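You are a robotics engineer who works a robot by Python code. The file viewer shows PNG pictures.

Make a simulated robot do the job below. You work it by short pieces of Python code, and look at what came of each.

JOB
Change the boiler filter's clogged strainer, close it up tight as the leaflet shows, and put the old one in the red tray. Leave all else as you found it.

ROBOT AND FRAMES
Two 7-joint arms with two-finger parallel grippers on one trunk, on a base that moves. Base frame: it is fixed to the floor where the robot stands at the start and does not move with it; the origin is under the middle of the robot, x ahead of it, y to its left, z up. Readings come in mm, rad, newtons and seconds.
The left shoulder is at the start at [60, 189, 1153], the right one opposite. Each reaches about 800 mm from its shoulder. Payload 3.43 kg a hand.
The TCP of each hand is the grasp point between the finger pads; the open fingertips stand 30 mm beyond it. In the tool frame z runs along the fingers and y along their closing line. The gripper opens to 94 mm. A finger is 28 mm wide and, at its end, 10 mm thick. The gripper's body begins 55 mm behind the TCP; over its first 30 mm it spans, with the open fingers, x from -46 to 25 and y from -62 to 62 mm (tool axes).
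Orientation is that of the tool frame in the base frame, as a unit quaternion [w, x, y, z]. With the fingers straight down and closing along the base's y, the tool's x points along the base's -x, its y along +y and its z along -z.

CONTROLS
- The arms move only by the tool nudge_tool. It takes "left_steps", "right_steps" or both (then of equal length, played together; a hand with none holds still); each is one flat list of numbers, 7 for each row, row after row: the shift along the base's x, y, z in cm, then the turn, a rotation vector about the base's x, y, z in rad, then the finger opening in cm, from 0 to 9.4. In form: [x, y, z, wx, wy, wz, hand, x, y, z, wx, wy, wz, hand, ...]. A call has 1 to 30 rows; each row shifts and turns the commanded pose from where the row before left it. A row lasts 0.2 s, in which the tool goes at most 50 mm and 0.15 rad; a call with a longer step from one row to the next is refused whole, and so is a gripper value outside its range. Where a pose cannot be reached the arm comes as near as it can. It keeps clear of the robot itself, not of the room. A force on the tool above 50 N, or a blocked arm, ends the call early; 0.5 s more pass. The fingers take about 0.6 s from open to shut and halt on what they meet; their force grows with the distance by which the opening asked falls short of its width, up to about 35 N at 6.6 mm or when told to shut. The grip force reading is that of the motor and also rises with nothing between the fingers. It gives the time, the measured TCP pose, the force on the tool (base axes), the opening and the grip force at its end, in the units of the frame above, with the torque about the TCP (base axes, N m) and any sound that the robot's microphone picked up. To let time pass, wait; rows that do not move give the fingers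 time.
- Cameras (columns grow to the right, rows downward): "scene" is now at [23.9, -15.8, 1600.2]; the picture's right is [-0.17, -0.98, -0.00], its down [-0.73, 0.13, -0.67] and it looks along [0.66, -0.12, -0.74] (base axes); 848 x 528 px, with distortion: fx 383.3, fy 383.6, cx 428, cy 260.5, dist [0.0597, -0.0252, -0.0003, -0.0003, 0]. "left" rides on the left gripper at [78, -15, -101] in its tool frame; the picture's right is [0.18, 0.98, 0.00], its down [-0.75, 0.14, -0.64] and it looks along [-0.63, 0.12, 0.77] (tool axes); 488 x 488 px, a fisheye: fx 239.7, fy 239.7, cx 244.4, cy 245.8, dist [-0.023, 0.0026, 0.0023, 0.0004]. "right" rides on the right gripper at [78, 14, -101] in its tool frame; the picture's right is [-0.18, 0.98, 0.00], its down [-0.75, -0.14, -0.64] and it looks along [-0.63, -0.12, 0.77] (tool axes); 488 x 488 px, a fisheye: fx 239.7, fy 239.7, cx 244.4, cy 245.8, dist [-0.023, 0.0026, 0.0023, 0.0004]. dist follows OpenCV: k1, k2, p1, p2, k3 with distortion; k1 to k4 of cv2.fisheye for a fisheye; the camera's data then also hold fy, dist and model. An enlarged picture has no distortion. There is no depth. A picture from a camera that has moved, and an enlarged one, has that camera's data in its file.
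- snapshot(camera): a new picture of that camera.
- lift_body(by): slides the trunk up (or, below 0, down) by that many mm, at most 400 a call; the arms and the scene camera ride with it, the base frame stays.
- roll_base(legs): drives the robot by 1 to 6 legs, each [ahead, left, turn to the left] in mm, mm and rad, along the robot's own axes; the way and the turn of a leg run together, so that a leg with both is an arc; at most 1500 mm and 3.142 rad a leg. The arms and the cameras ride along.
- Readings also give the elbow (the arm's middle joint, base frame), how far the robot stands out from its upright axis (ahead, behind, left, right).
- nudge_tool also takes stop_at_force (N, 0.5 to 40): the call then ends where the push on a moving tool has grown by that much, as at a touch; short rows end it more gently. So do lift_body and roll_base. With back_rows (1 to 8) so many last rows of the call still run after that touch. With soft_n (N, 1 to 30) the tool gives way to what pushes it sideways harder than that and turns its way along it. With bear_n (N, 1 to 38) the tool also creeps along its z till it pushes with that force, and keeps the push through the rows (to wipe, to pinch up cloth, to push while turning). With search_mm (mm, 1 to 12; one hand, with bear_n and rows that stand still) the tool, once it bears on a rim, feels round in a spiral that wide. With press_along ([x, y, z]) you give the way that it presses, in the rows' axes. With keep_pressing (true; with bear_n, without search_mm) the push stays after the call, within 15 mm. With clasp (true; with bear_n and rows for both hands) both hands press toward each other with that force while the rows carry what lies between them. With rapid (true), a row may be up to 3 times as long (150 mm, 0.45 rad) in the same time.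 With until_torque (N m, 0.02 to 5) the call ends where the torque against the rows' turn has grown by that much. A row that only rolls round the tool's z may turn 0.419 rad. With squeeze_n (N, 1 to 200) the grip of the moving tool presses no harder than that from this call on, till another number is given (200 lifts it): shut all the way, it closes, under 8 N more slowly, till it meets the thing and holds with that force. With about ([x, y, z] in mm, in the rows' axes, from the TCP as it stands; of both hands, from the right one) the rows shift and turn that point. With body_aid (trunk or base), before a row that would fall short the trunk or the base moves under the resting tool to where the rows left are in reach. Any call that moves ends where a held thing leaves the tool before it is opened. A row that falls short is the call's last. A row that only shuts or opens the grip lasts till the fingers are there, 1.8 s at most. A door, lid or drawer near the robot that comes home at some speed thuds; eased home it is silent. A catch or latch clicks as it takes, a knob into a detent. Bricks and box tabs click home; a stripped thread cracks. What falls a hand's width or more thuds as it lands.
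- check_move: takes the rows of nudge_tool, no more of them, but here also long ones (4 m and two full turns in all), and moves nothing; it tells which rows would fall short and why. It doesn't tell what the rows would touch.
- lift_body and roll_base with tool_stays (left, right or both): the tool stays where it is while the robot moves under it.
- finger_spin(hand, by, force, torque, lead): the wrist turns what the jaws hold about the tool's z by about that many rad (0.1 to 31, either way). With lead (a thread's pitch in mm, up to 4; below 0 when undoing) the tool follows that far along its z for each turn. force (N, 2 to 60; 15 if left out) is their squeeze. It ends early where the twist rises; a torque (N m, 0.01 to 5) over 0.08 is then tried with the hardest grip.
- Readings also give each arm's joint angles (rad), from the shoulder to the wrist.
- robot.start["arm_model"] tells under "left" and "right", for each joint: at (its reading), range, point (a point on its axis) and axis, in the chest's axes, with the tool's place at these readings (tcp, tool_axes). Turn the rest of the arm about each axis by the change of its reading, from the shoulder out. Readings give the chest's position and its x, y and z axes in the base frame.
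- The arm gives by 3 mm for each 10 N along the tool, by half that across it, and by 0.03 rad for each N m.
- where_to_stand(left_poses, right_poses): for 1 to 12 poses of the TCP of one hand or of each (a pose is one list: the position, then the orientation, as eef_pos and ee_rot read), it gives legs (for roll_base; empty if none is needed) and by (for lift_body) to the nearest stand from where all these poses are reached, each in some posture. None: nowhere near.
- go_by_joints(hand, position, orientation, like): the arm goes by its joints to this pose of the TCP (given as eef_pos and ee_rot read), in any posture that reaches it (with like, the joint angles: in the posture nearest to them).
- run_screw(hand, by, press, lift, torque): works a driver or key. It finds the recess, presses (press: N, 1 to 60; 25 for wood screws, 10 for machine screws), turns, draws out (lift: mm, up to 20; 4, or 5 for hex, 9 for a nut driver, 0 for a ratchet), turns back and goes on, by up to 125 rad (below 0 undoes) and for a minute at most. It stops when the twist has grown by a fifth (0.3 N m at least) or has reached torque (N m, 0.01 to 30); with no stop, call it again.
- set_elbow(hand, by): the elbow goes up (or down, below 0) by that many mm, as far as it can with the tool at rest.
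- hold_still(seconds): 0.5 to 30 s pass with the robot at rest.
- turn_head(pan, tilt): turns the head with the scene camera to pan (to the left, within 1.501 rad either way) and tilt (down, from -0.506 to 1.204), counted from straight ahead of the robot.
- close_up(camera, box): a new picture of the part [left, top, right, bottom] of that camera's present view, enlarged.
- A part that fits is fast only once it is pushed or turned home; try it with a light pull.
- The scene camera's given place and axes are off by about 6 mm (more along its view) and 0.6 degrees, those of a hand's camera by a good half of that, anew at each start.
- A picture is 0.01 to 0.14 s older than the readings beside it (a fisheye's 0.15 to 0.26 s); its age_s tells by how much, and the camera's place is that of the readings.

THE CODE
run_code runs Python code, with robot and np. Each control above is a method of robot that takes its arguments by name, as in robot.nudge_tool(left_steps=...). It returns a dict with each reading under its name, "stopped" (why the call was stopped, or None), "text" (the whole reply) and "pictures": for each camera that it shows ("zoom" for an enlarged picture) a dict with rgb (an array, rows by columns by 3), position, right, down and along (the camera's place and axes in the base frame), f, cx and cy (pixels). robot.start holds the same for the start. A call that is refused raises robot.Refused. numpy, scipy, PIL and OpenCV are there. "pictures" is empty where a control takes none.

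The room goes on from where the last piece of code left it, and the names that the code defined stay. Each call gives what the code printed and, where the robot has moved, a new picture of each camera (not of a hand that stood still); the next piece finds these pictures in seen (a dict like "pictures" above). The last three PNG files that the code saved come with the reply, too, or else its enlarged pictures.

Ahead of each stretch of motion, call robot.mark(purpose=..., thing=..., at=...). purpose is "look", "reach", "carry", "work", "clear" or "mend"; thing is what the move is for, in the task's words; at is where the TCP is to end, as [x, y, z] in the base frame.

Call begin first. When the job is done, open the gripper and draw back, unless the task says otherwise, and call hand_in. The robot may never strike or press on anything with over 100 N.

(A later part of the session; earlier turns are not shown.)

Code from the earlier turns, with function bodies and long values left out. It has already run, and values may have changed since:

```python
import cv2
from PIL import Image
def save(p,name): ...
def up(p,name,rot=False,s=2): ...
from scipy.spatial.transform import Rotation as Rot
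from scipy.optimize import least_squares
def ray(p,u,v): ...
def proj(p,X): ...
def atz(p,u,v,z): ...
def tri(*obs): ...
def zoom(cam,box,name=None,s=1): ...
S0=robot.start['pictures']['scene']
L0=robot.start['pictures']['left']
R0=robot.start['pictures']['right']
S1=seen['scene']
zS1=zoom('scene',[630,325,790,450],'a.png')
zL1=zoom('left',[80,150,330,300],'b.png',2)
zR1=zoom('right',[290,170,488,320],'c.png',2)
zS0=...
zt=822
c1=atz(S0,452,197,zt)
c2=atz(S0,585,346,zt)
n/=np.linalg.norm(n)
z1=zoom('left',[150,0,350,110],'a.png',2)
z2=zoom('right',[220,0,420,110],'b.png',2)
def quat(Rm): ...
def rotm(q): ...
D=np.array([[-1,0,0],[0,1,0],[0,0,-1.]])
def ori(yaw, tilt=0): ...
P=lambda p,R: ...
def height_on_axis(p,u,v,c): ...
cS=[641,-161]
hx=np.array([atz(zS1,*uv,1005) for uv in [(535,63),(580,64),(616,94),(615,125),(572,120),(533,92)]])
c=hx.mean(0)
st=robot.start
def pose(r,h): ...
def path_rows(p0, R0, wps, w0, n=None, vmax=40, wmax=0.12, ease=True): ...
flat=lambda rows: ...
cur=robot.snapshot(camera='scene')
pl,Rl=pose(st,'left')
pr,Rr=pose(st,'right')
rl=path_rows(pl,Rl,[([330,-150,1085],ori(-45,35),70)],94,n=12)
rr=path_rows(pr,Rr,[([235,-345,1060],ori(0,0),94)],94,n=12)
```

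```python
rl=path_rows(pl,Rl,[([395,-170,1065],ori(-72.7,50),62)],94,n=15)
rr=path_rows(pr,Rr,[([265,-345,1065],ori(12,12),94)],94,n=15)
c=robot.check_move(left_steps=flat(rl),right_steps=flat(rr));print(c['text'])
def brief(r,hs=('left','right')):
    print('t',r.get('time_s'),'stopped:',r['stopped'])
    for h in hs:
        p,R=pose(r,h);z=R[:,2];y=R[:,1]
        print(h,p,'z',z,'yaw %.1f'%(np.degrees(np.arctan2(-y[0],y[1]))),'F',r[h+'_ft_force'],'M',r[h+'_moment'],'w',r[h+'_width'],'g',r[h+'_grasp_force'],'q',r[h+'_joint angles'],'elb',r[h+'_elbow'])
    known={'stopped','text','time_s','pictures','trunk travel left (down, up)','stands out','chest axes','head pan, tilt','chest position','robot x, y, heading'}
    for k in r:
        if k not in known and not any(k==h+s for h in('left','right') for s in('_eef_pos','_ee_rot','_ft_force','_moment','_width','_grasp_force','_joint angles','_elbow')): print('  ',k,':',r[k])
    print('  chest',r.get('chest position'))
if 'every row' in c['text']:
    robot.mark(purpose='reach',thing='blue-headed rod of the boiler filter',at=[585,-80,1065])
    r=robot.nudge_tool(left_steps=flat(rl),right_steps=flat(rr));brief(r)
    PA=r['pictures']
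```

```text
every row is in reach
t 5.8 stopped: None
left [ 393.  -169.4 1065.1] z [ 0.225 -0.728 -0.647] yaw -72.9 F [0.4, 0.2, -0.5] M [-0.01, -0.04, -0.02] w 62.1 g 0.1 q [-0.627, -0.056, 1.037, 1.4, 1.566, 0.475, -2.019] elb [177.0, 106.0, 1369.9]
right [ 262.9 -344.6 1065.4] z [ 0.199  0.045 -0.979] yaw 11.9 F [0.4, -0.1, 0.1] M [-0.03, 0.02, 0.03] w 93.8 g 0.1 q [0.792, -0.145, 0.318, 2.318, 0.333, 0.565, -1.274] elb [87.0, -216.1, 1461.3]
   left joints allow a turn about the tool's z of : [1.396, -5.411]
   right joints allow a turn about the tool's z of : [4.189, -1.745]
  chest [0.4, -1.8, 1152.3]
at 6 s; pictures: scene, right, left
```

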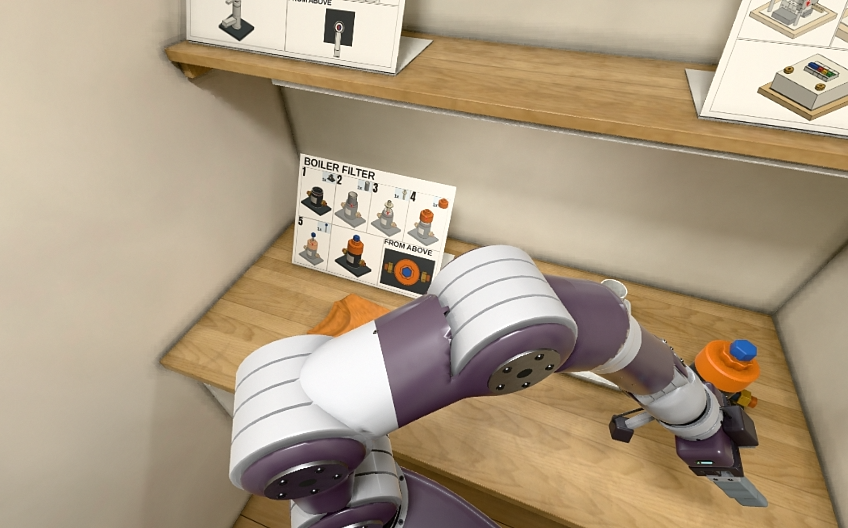

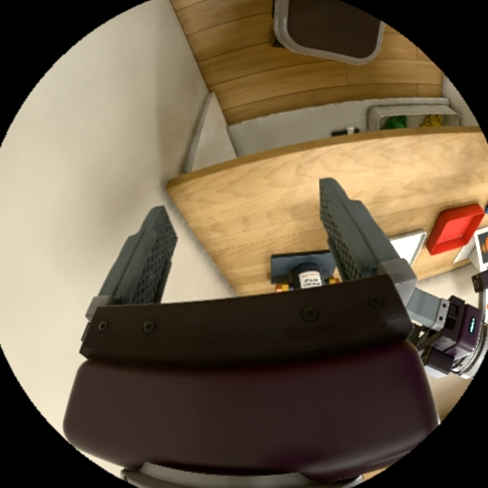

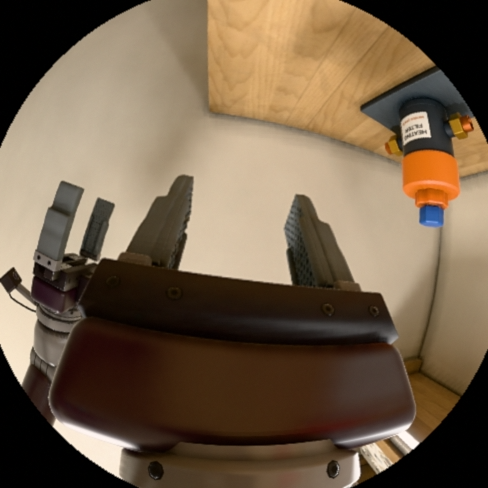

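```python
nS=np.array([0.955,0.297,0]);nT=np.array([-0.297,0.955,0])
ST=lambda X:np.array([X@nS,X@nT,X[2]]).round()
for uv in [(230,125),(330,104),(440,97),(212,92),(370,110)]:
    print(uv,[ST(atz(PA['right'],*uv,z)) for z in (0,100,300,500)])
zRa=zoom('right',[260,70,470,170],'a.png',2)
zLa=zoom('left',[365,75,480,235],'b.png',2)
zRb=zoom('right',[265,240,345,300],'c.png',2)
```

```text
Traceback (most recent call last):
  File "code11", line 5, in <module>
    print(uv,[ST(atz(PA['right'],*uv,z)) for z in (0,100,300,500)])
                     ~~^^^^^^^^^
KeyError: 'right'
at 6 s; pictures: none, as the robot has not moved
```

```python
PA=dict(seen)
for uv in [(230,125),(330,104),(440,97),(212,92),(370,110)]:
    print(uv,[ST(atz(PA['right'],*uv,z)) for z in (0,100,300,500)])
zRa=zoom('right',[260,70,470,170],'a.png',2)
zLa=zoom('left',[365,75,480,235],'b.png',2)
zRb=zoom('right',[265,240,345,300],'c.png',2)
```

```text
(230, 125) [array([ 504., -538.,    0.]), array([ 464., -525.,  100.]), array([ 386., -498.,  300.]), array([ 307., -471.,  500.])]
(330, 104) [array([503., -20.,   0.]), array([464., -51., 100.]), array([ 385., -115.,  300.]), array([ 307., -179.,  500.])]
(440, 97) [array([487., 724.,   0.]), array([449., 627., 100.]), array([373., 434., 300.]), array([298., 241., 500.])]
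(212, 92) [array([ 305., -564.,    0.]), array([ 283., -548.,  100.]), array([ 239., -517.,  300.]), array([ 195., -485.,  500.])]
(370, 110) [array([562., 210.,   0.]), array([518., 158., 100.]), array([429.,  55., 300.]), array([340., -49., 500.])]
at 6 s; pictures: a.png, b.png, c.png
```

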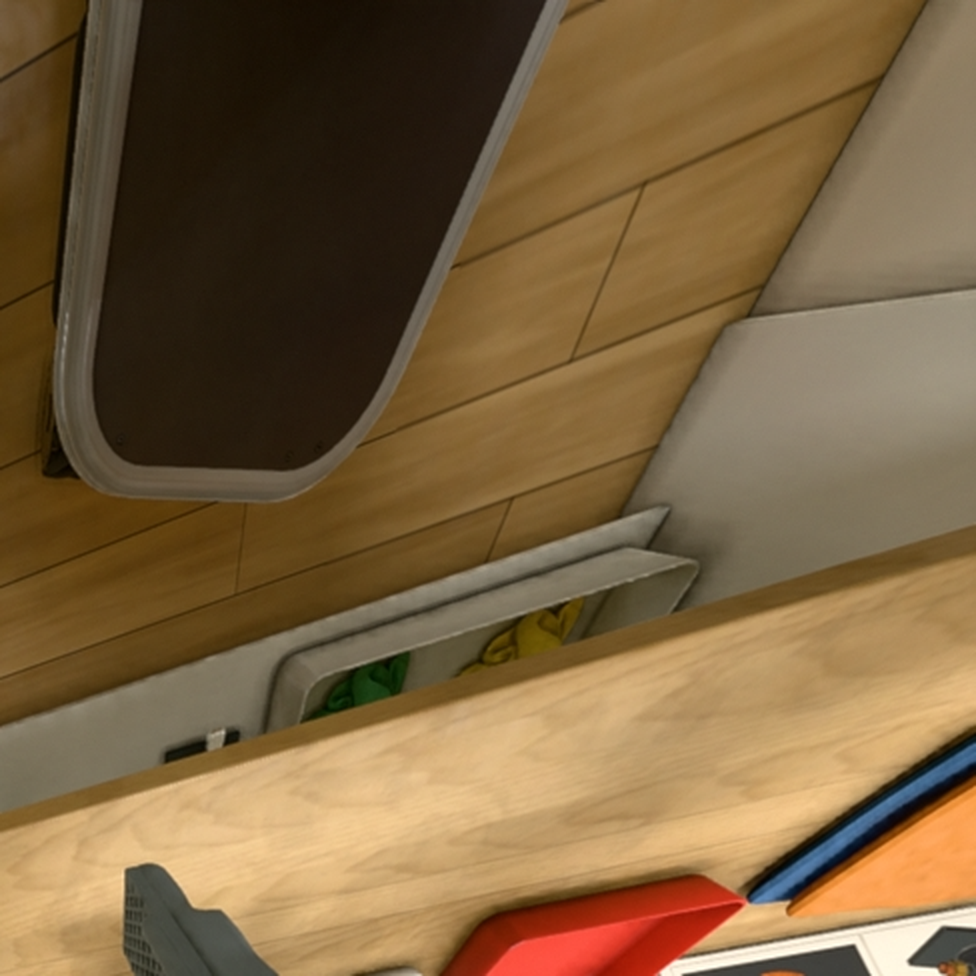

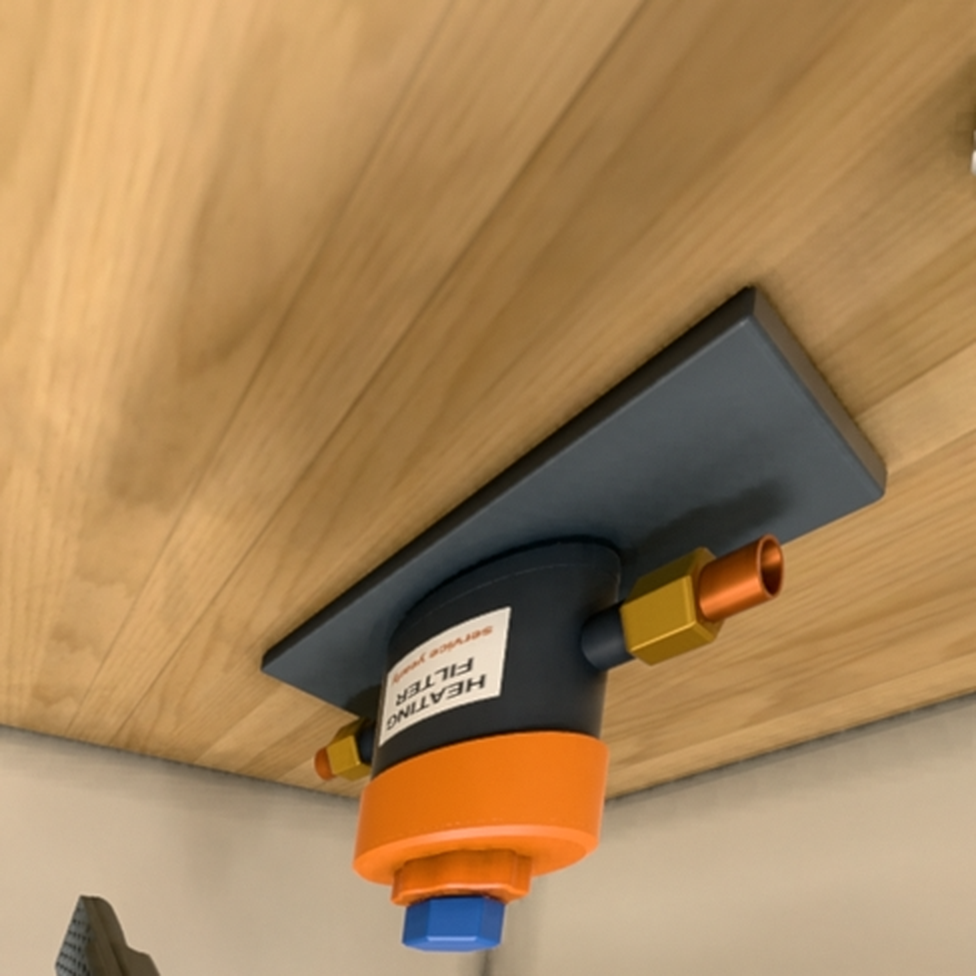

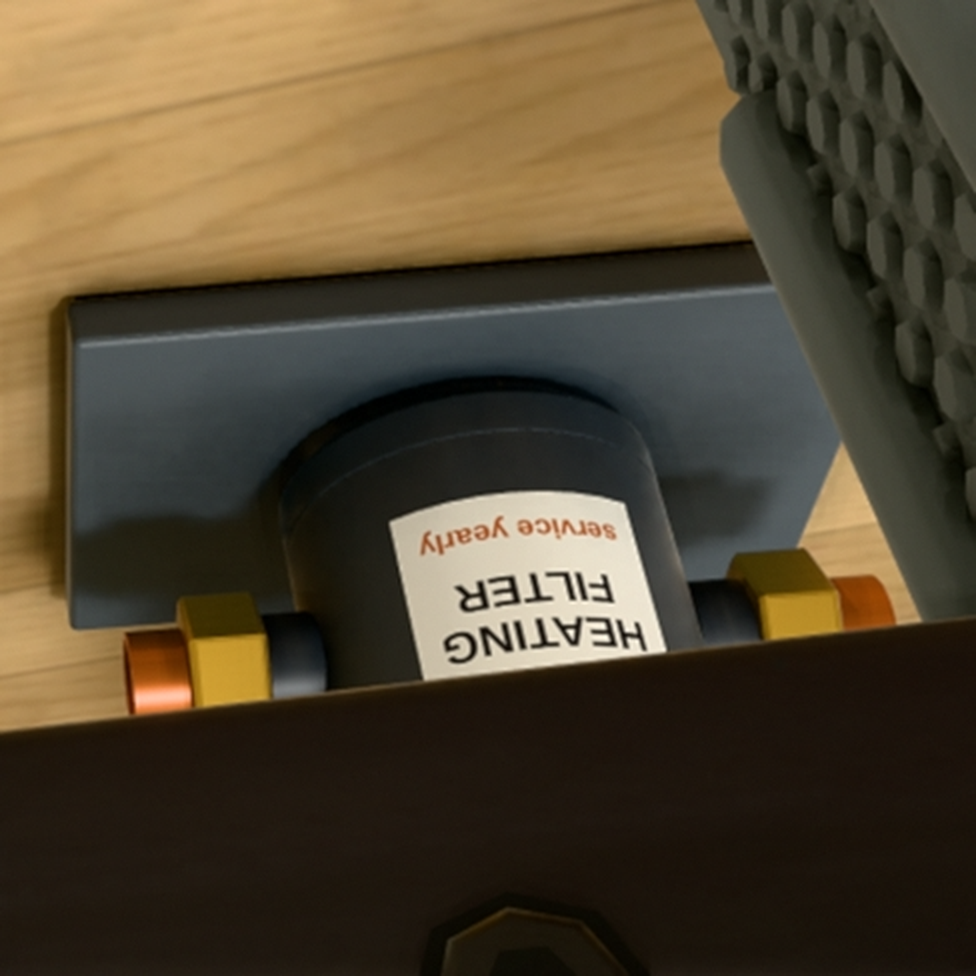

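```python
print('FR',tri((zLa,132,334),(zRb,39,172.5),(zL1,56,222.5),(zR1,27,248.5)))
print('FL',tri((zLa,375,159),(zR1,154.5,222)))
print('BL',tri((zLa,442,246),(zL1,221.5,306)))
print('label corner',tri((zLa,255,303.5),(zRb,312.5,251)))
robot.mark(purpose='reach',thing='blue-headed rod of the boiler filter',at=[585,-80,1065])
# arc: way given along the robot's own axes
th=0.30;tx,ty=157.5,-34.8
A=np.array([[np.sin(th),-(1-np.cos(th))],[1-np.cos(th),np.sin(th)]])/th
leg=np.linalg.solve(A,[tx,ty]);print(leg)
r=robot.roll_base(legs=[[float(leg[0]),float(leg[1]),th]]);brief(r);print(r['robot x, y, heading'])
r=robot.turn_head(pan=-0.35,tilt=0.85);brief(r)
```

```text
FR (array([ 604.8, -264.4,  832.9]), [5.7, 3.9, 4.4, 3.2])
FL (array([590.7, -94.8, 830.2]), [3.7, 3.7])
BL (array([687.3, -82.8, 839.5]), [2.2, 2.2])
label corner (array([ 619.7, -153. ,  864.8]), [3.5, 3.5])
[151.097 -58.164]
t 7.8 stopped: None
left [ 582.5  -81.8 1064.9] z [ 0.431 -0.633 -0.643] yaw -55.6 F [-0.7, 0.7, 0.8] M [0.01, -0.01, -0.04] w 62.1 g 0.1 q [-0.625, -0.056, 1.038, 1.4, 1.569, 0.482, -2.018] elb [294.1, 116.9, 1371.4]
right [ 510.  -286.6 1065.2] z [ 0.181  0.104 -0.978] yaw 29.0 F [0.1, -0.9, -1.0] M [-0.02, -0.02, -0.03] w 93.8 g 0.0 q [0.791, -0.145, 0.318, 2.318, 0.333, 0.565, -1.271] elb [304.9, -216.1, 1460.6]
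  chest [158.8, -36.1, 1152.5]
[159.8, -39.0, 0.298]
t 9.5 stopped: None
left [ 582.5  -81.9 1064.8] z [ 0.431 -0.633 -0.643] yaw -55.6 F [0.7, -0.4, 1.3] M [0.02, -0.01, 0.0] w 62.1 g 0.0 q [-0.625, -0.058, 1.038, 1.4, 1.569, 0.48, -2.019] elb [290.4, 118.0, 1370.6]
right [ 510.1 -286.7 1065.1] z [ 0.181  0.104 -0.978] yaw 29.0 F [-0.7, -0.8, 0.9] M [0.0, 0.0, 0.0] w 93.8 g 0.1 q [0.791, -0.145, 0.318, 2.318, 0.333, 0.565, -1.271] elb [304.9, -216.1, 1460.6]
  chest [159.0, -36.2, 1152.5]
at 9 s; pictures: scene, right, left
```

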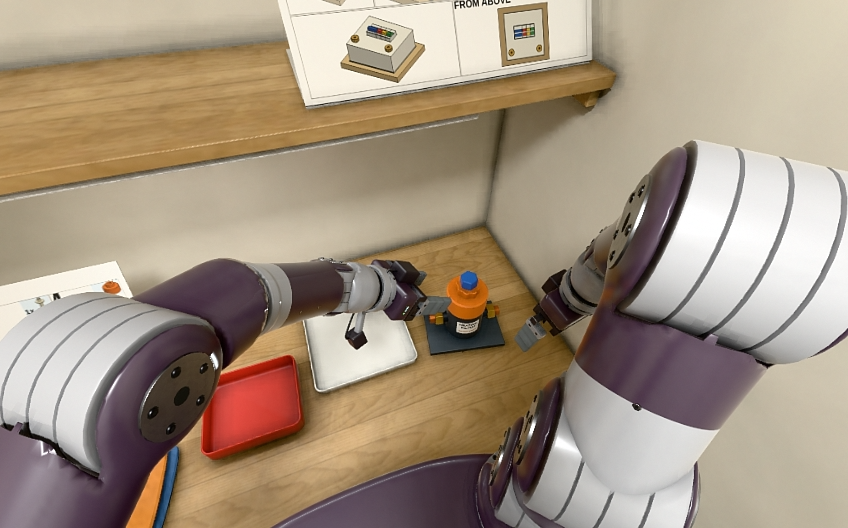

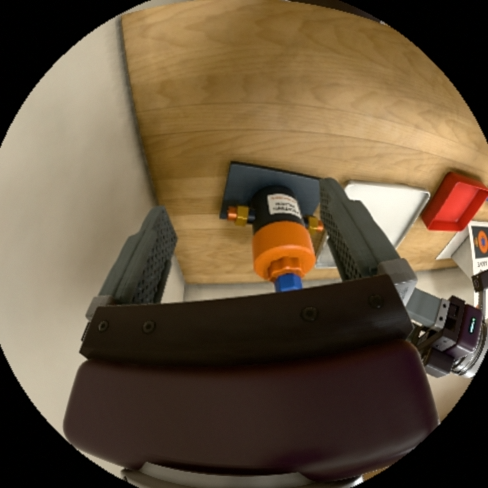

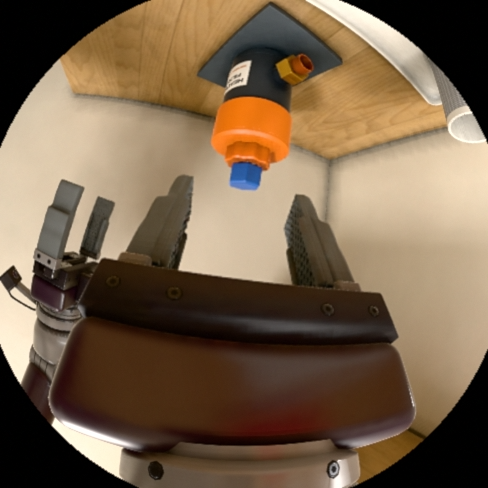

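```python
PB=dict(seen)
zLb=zoom('left',[200,70,305,200],'a.png',2)
zRc=zoom('right',[215,155,335,300],'b.png',2)
zSb=zoom('scene',[415,262,515,360],'c.png',1.3)
print('shelf corner',tri((S0,546,38),(PB['scene'],616,72)),tri((S0,300,70),(PB['scene'],305,106)),tri((S0,529,70),(PB['scene'],589,107)),tri((S0,441,78),(PB['scene'],478,119)))
```

```text
shelf corner (array([ 758.6, -365.6, 1344.9]), [1.0, 1.0]) (array([ 646.1,   68.1, 1363.5]), [1.1, 1.1]) (array([ 777. , -352.3, 1283.2]), [0.5, 0.5]) (array([ 684.1, -154.3, 1321. ]), [0.0, 0.0])
at 9 s; pictures: a.png, b.png, c.png
```

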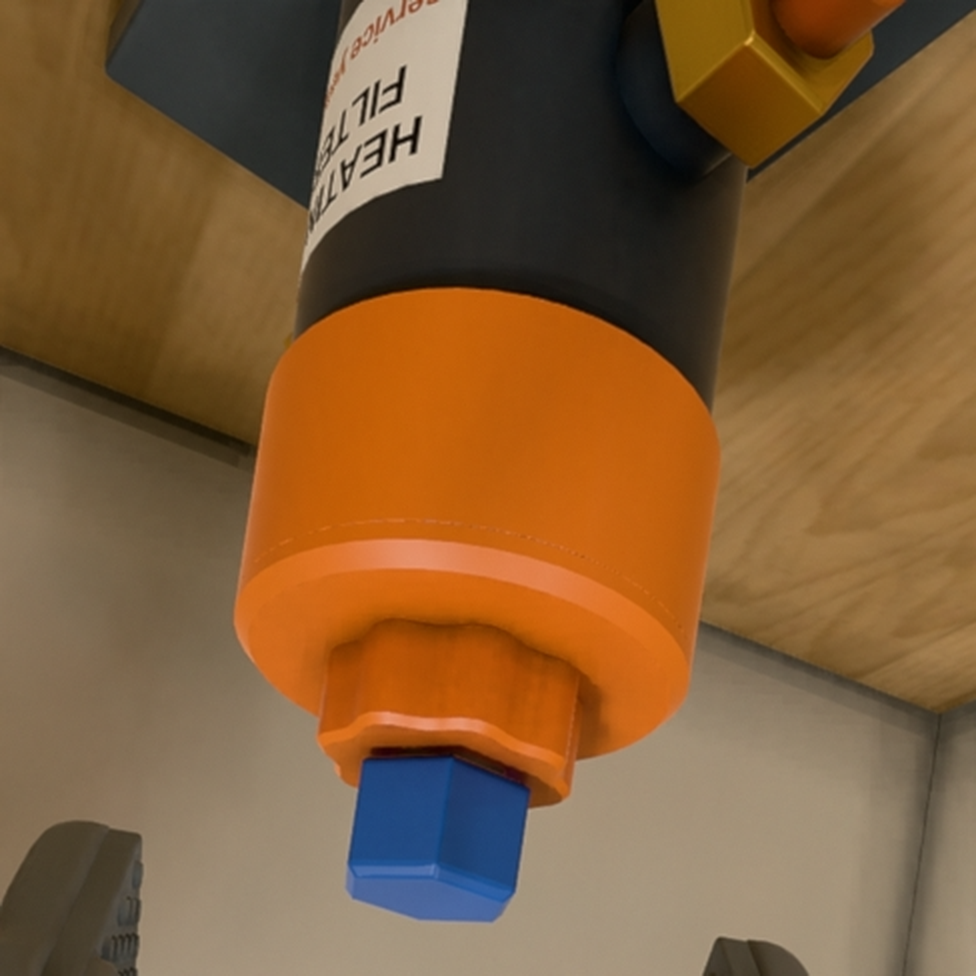

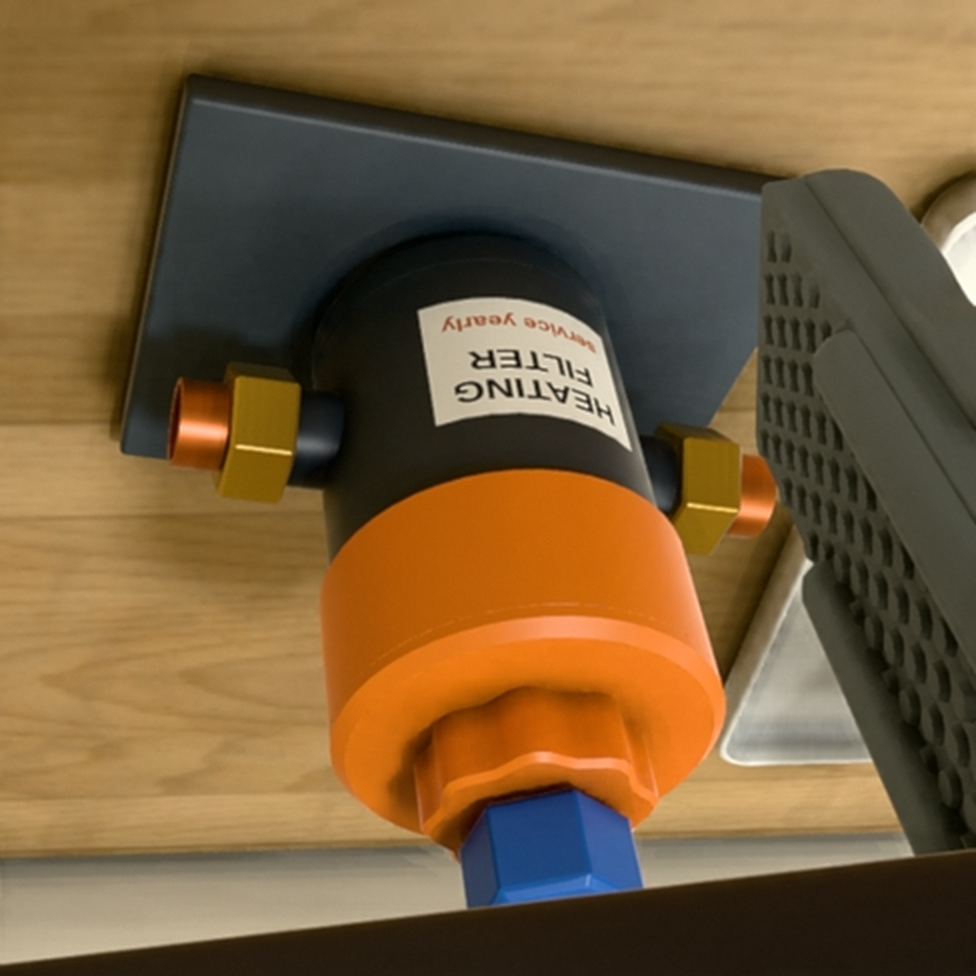

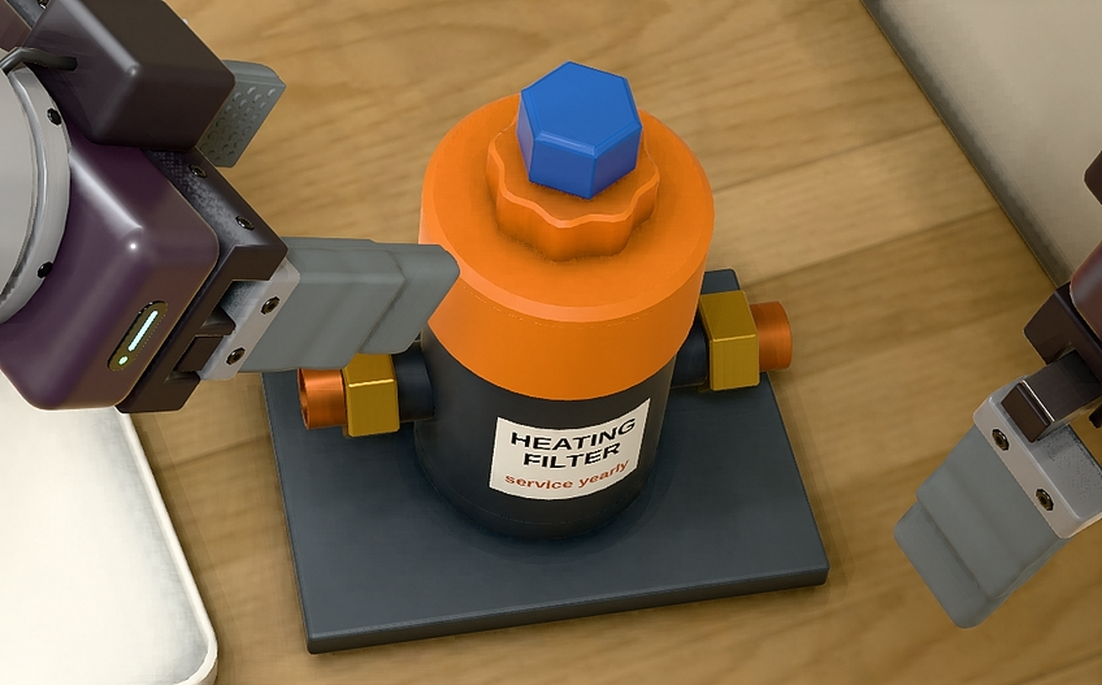

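```python
zLc=zoom('left',[190,0,350,95],'a.png',2)
zLf=zoom('left',[160,160,330,270],'b.png',2)
zRf=zoom('right',[140,165,360,280],'c.png',2)
```

```text
at 9 s; pictures: a.png, b.png, c.png
```

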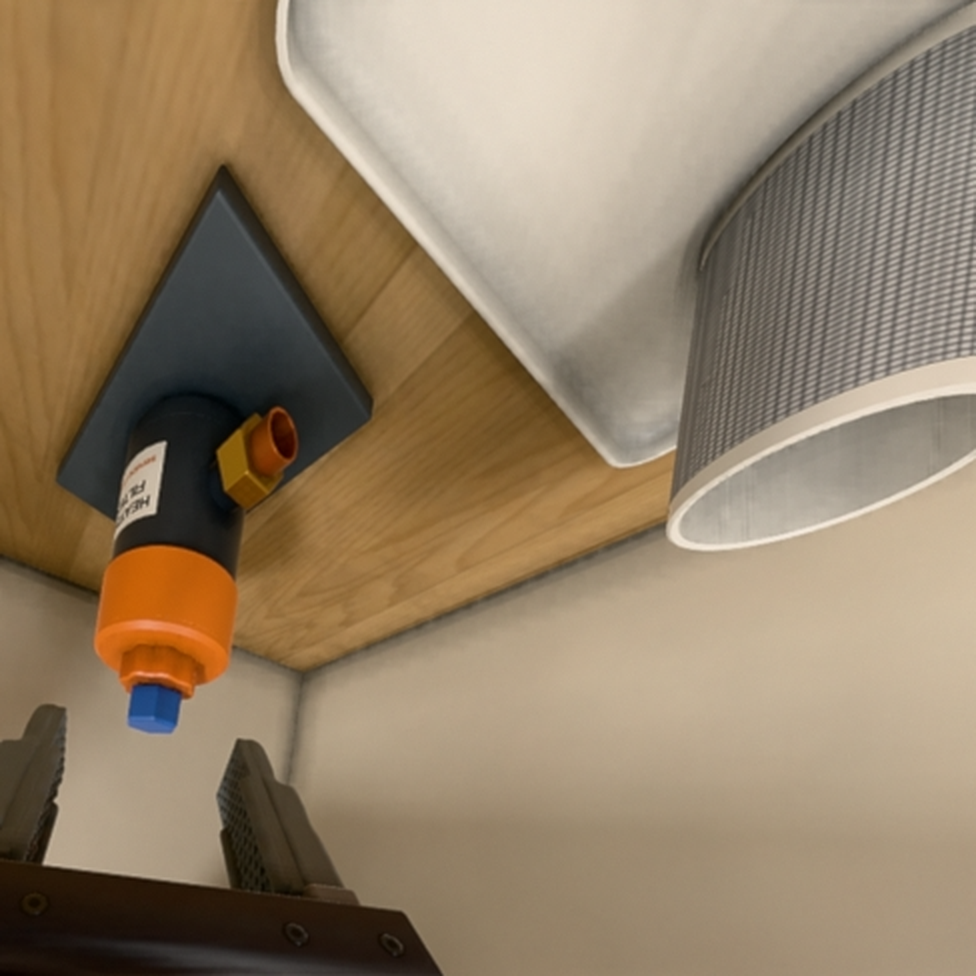

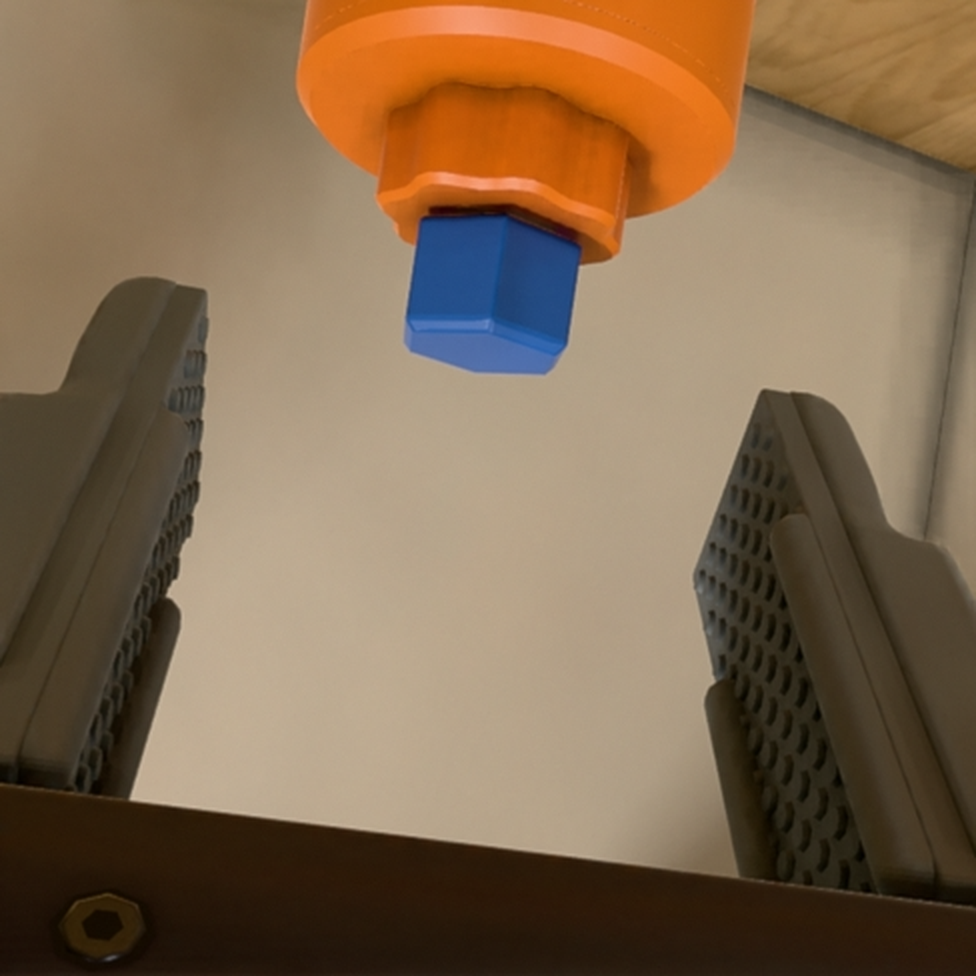

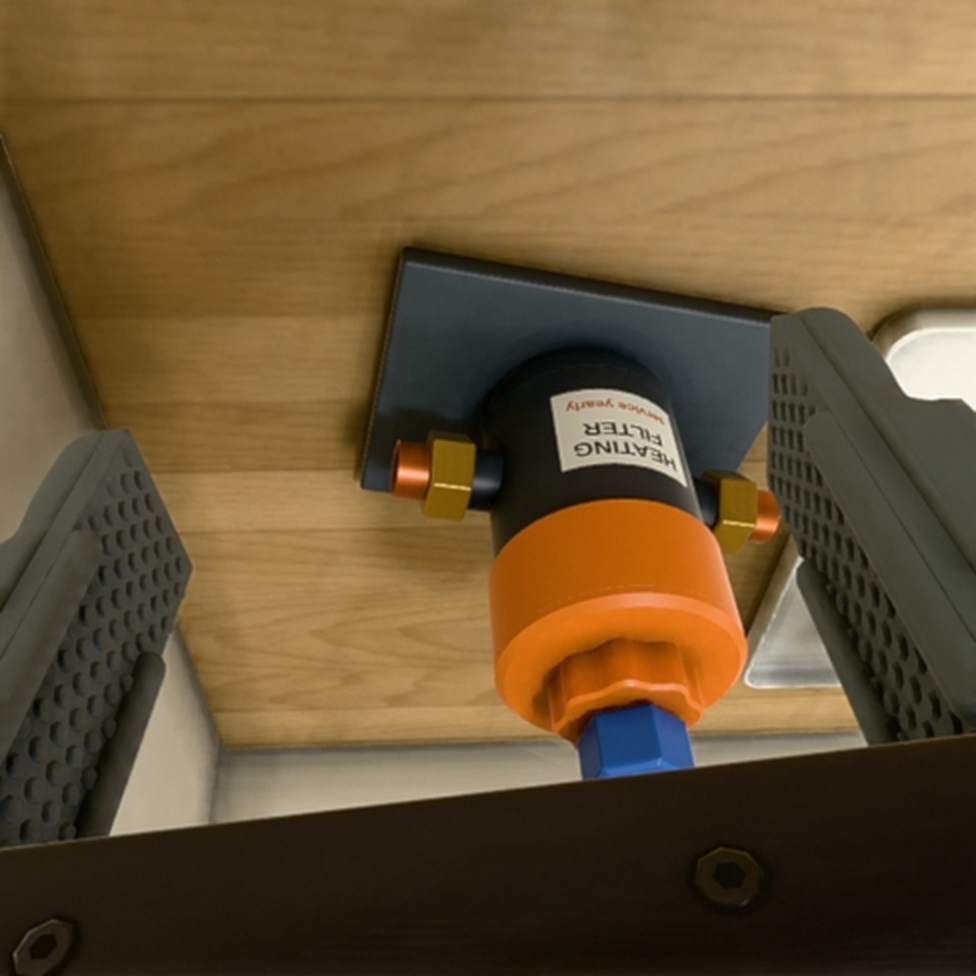

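```python
rB=r
def corr(p,e):
    q=dict(p);B=np.stack([p['right'],p['down'],p['along']],1)
    q['position']=np.array(p['position'],float)+B@e[:3]
    B2=B@Rot.from_rotvec(e[3:6]).as_matrix()
    q['right'],q['down'],q['along']=B2.T;return q
OBS=[] # cam, picture, name, u, v, sigma_px
def add(cam,p,s,sig=1.0,**pts):
    for k,(u,v) in pts.items(): OBS.append((cam,p,k,(u+.5)/s-.5,(v+.5)/s-.5,sig))
add('left',zLb,2,TL=(442,178),FR=(107,70),b2=(452,757),t2=(440,866),b3=(363,760),b1=(529,790))
add('left',zLc,2,FL=(222,187),BL=(371,414),FR=(57,481),LBL=(166,441),TL=(156,513))
add('right',zRc,2,FR=(190,99),BR=(122,452),LBR=(418,310),TR=(436,426),TL=(631,449),b3=(575,790),b4=(484,807),b2=(629,822),t3=(590,873),t4=(499,891))
add('scene',zSb,1.3,1.5,FL=(310,640),FR=(828,568),BR=(735,271),TL=(498,417),LBL=(490,487),TR=(650,398),LBR=(637,469),t3=(595,161),t2=(533,144),t4=(642,128),b3=(590,198),b2=(531,181),b4=(636,168))
add('scene',zS0,1,1.5,FR=(591,399),FL=(286,465),BL=(233,298),TL=(388,312),LBL=(386,361),TR=(477,293),LBR=(471,342),t3=(432,128),t2=(397,122),t4=(458,111),b3=(431,162))
add('scene',zS1,1,1.5,FR=(558,482),FL=(161,302),TL=(381,247),LBL=(340,289),TR=(498,299),LBR=(450,338),t3=(572,121),t2=(533,93),t4=(616,126))
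add('left',zLa,2,FL=(750,318),BL=(884,492),FR=(264,668),LBL=(510,607),TL=(499,696),TR=(380,745),b3=(477,897),t3=(475,943),b4=(427,897),t4=(424,943))
add('right',zRb,2,FR=(78,345),BR=(75,625),LBR=(390,521),LBL=(625,502))
add('left',zL1,2,FR=(112,445),BL=(443,612))
add('right',zR1,2,FR=(54,497),FL=(309,444))
FING=[('left',zLf,pose(rB,'left'),62.1,[(1,-1,206,290),(1,1,764,390),(-1,1,694,578)]),('right',zRf,pose(rB,'right'),93.8,[(1,-1,128,430),(-1,-1,191,570),(1,1,772,318),(-1,1,768,478)])]
names=['cx','cy','psi','zp','a','b','hy','hr','hz0','hz1','fa','fz','fw']
x0=np.r_[650,-175,0.08,832,55,85,0.08,17,992,1015,13,30,0,[620,-153,900, 620,-153,865, 620,-200,900, 620,-200,865],np.zeros(18)]
def model(x):
    cx,cy,psi,zp,a,b,hy,hr,hz0,hz1=x[:10];u=np.array([np.cos(psi),np.sin(psi),0]);v=np.array([-u[1],u[0],0]);c=np.array([cx,cy,zp])
    M=dict(FR=c-a*u-b*v,FL=c-a*u+b*v,BL=c+a*u+b*v,BR=c+a*u-b*v,TL=x[13:16],LBL=x[16:19],TR=x[19:22],LBR=x[22:25])
    for i in range(6):
        an=hy+i*np.pi/3
        M['b%d'%i]=np.array([cx+hr*np.cos(an),cy+hr*np.sin(an),hz0]);M['t%d'%i]=np.array([cx+hr*np.cos(an),cy+hr*np.sin(an),hz1])
    return M
def errs(x): return dict(scene=x[25:31],left=x[31:37],right=x[37:43])
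def res(x,show=False):
    M=model(x);E=errs(x);out=[]
    for cam,p,k,u,v,sg in OBS:
        d=proj(corr(p,E[cam]),M[k])[0]-[u,v];out+=list(d/sg)
        if show and np.abs(d).max()>2: print(cam,k,u,v,d)
    for cam,p,(t,R),w,pts in FING:
        for sx,sy,u,v in pts:
            d=proj(corr(p,E[cam]),t+R@np.array([sx*x[10],sy*(w/2+x[12]),x[11]]))[0]-[u/2-.25,v/2-.25];out+=list(d/1.5)
            if show: print('finger',cam,sx,sy,d)
    out+=list(E['scene']/[4,4,6,.007,.007,.007])
    for h in('left','right'): out+=list(E[h]/[2.2,2.2,3,.004,.004,.004])
    out+=[(x[10]-13)/1.5,(x[11]-30)/1,x[12]/0.7]
    return np.array(out)
sol=least_squares(res,x0,loss='soft_l1',x_scale='jac');X=sol.x;res(X,True)
cov=np.linalg.inv(sol.jac.T@sol.jac);sd=np.sqrt(np.diag(cov))
for i,n_ in enumerate(names): print(n_,round(X[i],3),round(sd[i],3))
print(errs(X),sol.cost)
```

```text
right b2 314.25 410.75 [-0.766 -2.404]
scene t3 457.57692307692304 123.73076923076923 [ 0.719 -2.22 ]
scene t2 409.88461538461536 110.65384615384615 [ 1.867 -3.036]
scene FR 591.0 399.0 [-0.603 -3.815]
scene FL 286.0 465.0 [ 0.179 -2.037]
scene t3 432.0 128.0 [0.614 3.328]
scene t2 397.0 122.0 [-0.923  2.958]
scene t4 458.0 111.0 [-0.618  2.214]
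scene FL 161.0 302.0 [ 6.235 -1.99 ]
scene t3 572.0 121.0 [1.572 4.558]
left b3 238.25 448.25 [-22.257   1.242]
left t3 237.25 471.25 [-23.63   -2.898]
left b4 213.25 448.25 [-9.407  5.337]
left t4 211.75 471.25 [-10.128  -0.096]
left BL 221.25 305.75 [0.57  2.958]
finger left 1 -1 [-0.837  0.046]
finger left 1 1 [-0.543 -1.398]
finger left -1 1 [ 0.38  -1.319]
finger right 1 -1 [-0.094  0.781]
finger right -1 -1 [1.007 0.073]
finger right 1 1 [-0.168  0.756]
finger right -1 1 [-0.182  1.844]
cx 655.519 0.398
cy -174.477 0.441
psi 0.109 0.002
zp 832.243 0.86
a 58.577 0.272
b 84.056 0.237
hy 0.114 0.013
hr 17.601 0.209
hz0 989.435 0.666
hz1 1008.507 0.674
fa 13.604 0.248
fz 29.846 0.938
fw 0.919 0.283
{'scene': array([ 6.726,  1.324, -0.393,  0.008,  0.004, -0.011]), 'left': array([ 0.935,  1.9  ,  2.844, -0.003,  0.   ,  0.002]), 'right': array([ 1.284, -1.459,  3.709,  0.003, -0.002,  0.002])} 116.14157993586508
at 9 s; pictures: none, as the robot has not moved
```

```python
OBS=[(c,p,({'b3':'b2','t3':'t2','b4':'b3','t4':'t3'}.get(k,k) if p is zLa else k),u,v,(4 if (c=='scene' and k[0]=='t') else s)) for c,p,k,u,v,s in OBS]
sol=least_squares(res,X,loss='soft_l1',x_scale='jac');X=sol.x;res(X,True)
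print(dict(zip(names,X[:13].round(3))));E=errs(X);print(E)
def circ(c,rad,z,n=120):
    a=np.linspace(0,2*np.pi,n);return np.stack([c[0]+rad*np.cos(a),c[1]+rad*np.sin(a),np.full(n,z)],1)
def fitcirc(obs,x0,free):
    # obs: (picture(corrected), scale, [(u,v)...]); x=(cx,cy,r,z)
    x0=np.array(x0,float)
    def f(y):
        x=x0.copy();x[free]=y;o=[]
        for p,s,pts in obs:
            for u,v in pts:
                u,v=(u+.5)/s-.5,(v+.5)/s-.5
                P_=proj(p,circ(x,x[2],x[3],721));d=np.hypot(P_[:,0]-u,P_[:,1]-v);i=int(np.clip(d.argmin(),1,719));t=P_[i+1]-P_[i-1];t/=np.linalg.norm(t)
                o.append(t[0]*(v-P_[i,1])-t[1]*(u-P_[i,0]))
        return np.array(o)
    s_=least_squares(f,x0[free],diff_step=1e-4);x=x0.copy();x[free]=s_.x;return x.round(1),round(float(np.sqrt(np.mean(s_.fun**2))),2)
cL=lambda p:corr(p,E['left']);cR=lambda p:corr(p,E['right']);cS_=lambda p:corr(p,E['scene'])
print('cap bottom',fitcirc([(cL(zLb),2,[(275,366),(330,315),(400,292),(460,288),(560,303),(650,348),(710,410)]),(cR(zRc),2,[(326,576),(380,513),(450,480),(530,469),(600,478),(665,515)])],[655,-174,42,925],[0,1,2,3]))
print('cap chamfer',fitcirc([(cL(zLb),2,[(240,593),(300,555),(400,539),(500,548),(600,583),(675,645)]),(cR(zRc),2,[(335,725),(400,660),(480,626),(560,616),(650,634),(715,680)])],[655,-174,42,965],[0,1,2,3]))
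print('cap top',fitcirc([(cL(zLb),2,[(300,582),(400,567),(500,577),(600,612)]),(cR(zRc),2,[(400,683),(480,650),(560,639),(650,657)])],[X[0],X[1],39,965],[2,3]))
print('knob top',fitcirc([(cL(zLb),2,[(319,738),(400,714),(470,720),(550,752),(572,790)]),(cR(zRc),2,[(420,822),(545,752),(620,760),(655,795)])],[X[0],X[1],24,985],[2,3]))
def overlay(p,curves,name,s=2):
    im=cv2.resize(p['rgb'],None,fx=s,fy=s,interpolation=cv2.INTER_CUBIC).copy()
    for c_ in curves:
        P_=(proj(p,c_)+.5)*s-.5
        cv2.polylines(im,[(P_*16).astype(np.int32)],False,(0,255,0),1,cv2.LINE_AA,4)
    Image.fromarray(im).save(name)
```

```text
right b2 314.25 410.75 [-0.229 -2.508]
scene t3 457.57692307692304 123.73076923076923 [ 1.364 -2.238]
scene t2 409.88461538461536 110.65384615384615 [ 1.772 -2.936]
scene FR 591.0 399.0 [ 0.046 -3.646]
scene BL 233.0 298.0 [-0.527  2.54 ]
scene t3 432.0 128.0 [1.305 3.62 ]
scene t2 397.0 122.0 [-0.778  3.374]
scene t4 458.0 111.0 [0.156 2.157]
scene FR 558.0 482.0 [-0.483  2.025]
scene FL 161.0 302.0 [ 5.776 -1.764]
scene t3 572.0 121.0 [2.045 5.027]
left t2 237.25 471.25 [ 0.097 -2.778]
left t3 211.75 471.25 [-0.178 -2.885]
finger left 1 -1 [-0.805  0.406]
finger left 1 1 [-0.68  -1.118]
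finger left -1 1 [ 0.11  -1.472]
finger right 1 -1 [-0.056  0.361]
finger right -1 -1 [ 1.196 -0.028]
finger right 1 1 [0.128 0.369]
finger right -1 1 [0.075 1.872]
{'cx': np.float64(655.487), 'cy': np.float64(-174.539), 'psi': np.float64(0.11), 'zp': np.float64(832.818), 'a': np.float64(58.54), 'b': np.float64(84.349), 'hy': np.float64(0.122), 'hr': np.float64(17.837), 'hz0': np.float64(990.051), 'hz1': np.float64(1009.167), 'fa': np.float64(13.744), 'fz': np.float64(29.705), 'fw': np.float64(1.206)}
{'scene': array([ 6.899,  2.233, -1.178,  0.009,  0.004, -0.012]), 'left': array([ 0.984,  1.133,  1.046, -0.011,  0.   ,  0.001]), 'right': array([ 1.372, -1.266,  2.79 ,  0.003, -0.003,  0.002])}
cap bottom (array([ 655.3, -174.6,   42.9,  925.6]), 0.32)
cap chamfer (array([ 655.4, -174.8,   42.2,  965.2]), 1.31)
cap top (array([ 655.5, -174.5,   37.1,  966.7]), 1.13)
knob top (array([ 655.5, -174.5,   24.5,  985.5]), 0.96)
at 9 s; pictures: none, as the robot has not moved
```

```python
C=np.array([655.5,-174.5])
last=rB
def go(left=None,right=None,n=None,vmax=40,wmax=0.12,hold=0,check=True,quiet=False,**kw):
    global last
    args={};plans={}
    for h,w in(('left',left),('right',right)):
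        if w is not None:
            p,R=pose(last,h);plans[h]=(p,R,w,WCMD[h])
    if n is None: n=max(len(path_rows(*pl_,vmax=vmax,wmax=wmax)) for pl_ in plans.values())
    for h,pl_ in plans.items():
        rows=path_rows(*pl_,n=n,vmax=vmax,wmax=wmax);rows+=[[0]*6+[rows[-1][6]]]*hold
        args[h+'_steps']=flat(rows)
    if check:
        c=robot.check_move(**args)
        if 'every row is in reach' not in c['text']: print('NOT MOVED:',c['text']);return None
    r=robot.nudge_tool(**args,**kw);last=r
    for h,pl_ in plans.items(): WCMD[h]=pl_[2][-1][2]
    if not quiet: brief(r,tuple(plans))
    return r
def grip(h,w,n=1,**kw):
    global last
    r=robot.nudge_tool(**{h+'_steps':[0,0,0,0,0,0,w/10]*n},**kw);last=r;WCMD[h]=w;brief(r,(h,));return r
WCMD=dict(left=62,right=94)
yawL=-53.2;RL=ori(yawL,50);hL=np.array([np.cos(np.radians(yawL)),np.sin(np.radians(yawL)),0])
gL=np.r_[C,1020.5]-13.5*hL;print(gL)
robot.mark(purpose='reach',thing='blue-headed rod',at=gL.tolist())
go(left=[(gL,RL,50)],n=7)
```

```text
[ 647.413 -163.69  1020.5  ]
t 11.3 stopped: None
left [ 647.8 -163.4 1021.8] z [ 0.453 -0.617 -0.644] yaw -53.5 F [-0.1, 0.1, 0.3] M [0.0, 0.02, 0.02] w 50.1 g 0.1 q [-0.764, 0.382, 0.89, 1.051, 1.569, 0.354, -1.88] elb [358.0, 61.9, 1312.5]
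   left joints allow a turn about the tool's z of : [1.92, -5.236]
  chest [158.3, -36.2, 1152.5]
at 11 s; pictures: scene, left
```

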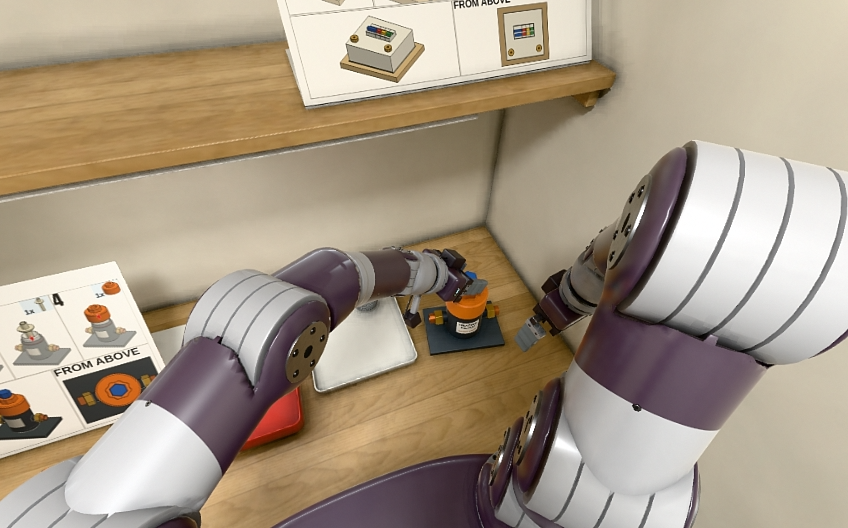

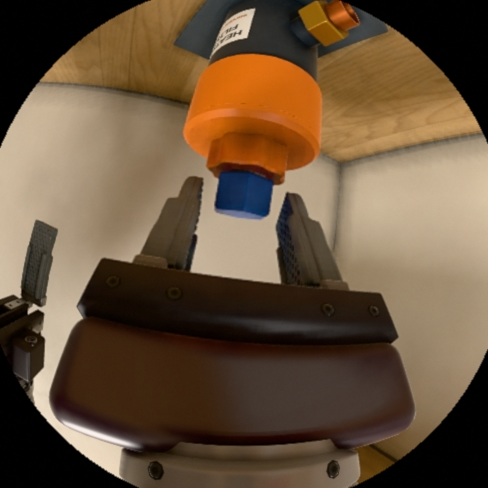

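```python
z1=zoom('left',[180,130,310,250]);z2=zoom('right',[245,235,335,300])
M=model(X)
hexc=[np.array([M['b%d'%(i%6)] for i in range(7)]),np.array([M['t%d'%(i%6)] for i in range(7)]),circ(C,42.9,925.6),circ(C,42.5,965)]
def fingers(r,h):
    t,R=pose(r,h);w=r[h+'_width']/2+1
    return [np.array([t+R@np.array(v) for v in [(13.7,s*w,0),(13.7,s*w,30),(-13.7,s*w,30),(-13.7,s*w,0)]]) for s in(1,-1)]
overlay(cL(z1),hexc+fingers(last,'left'),'a.png');overlay(cR(z2),hexc+fingers(last,'left'),'b.png')
```

```text
at 11 s; pictures: a.png, b.png
```

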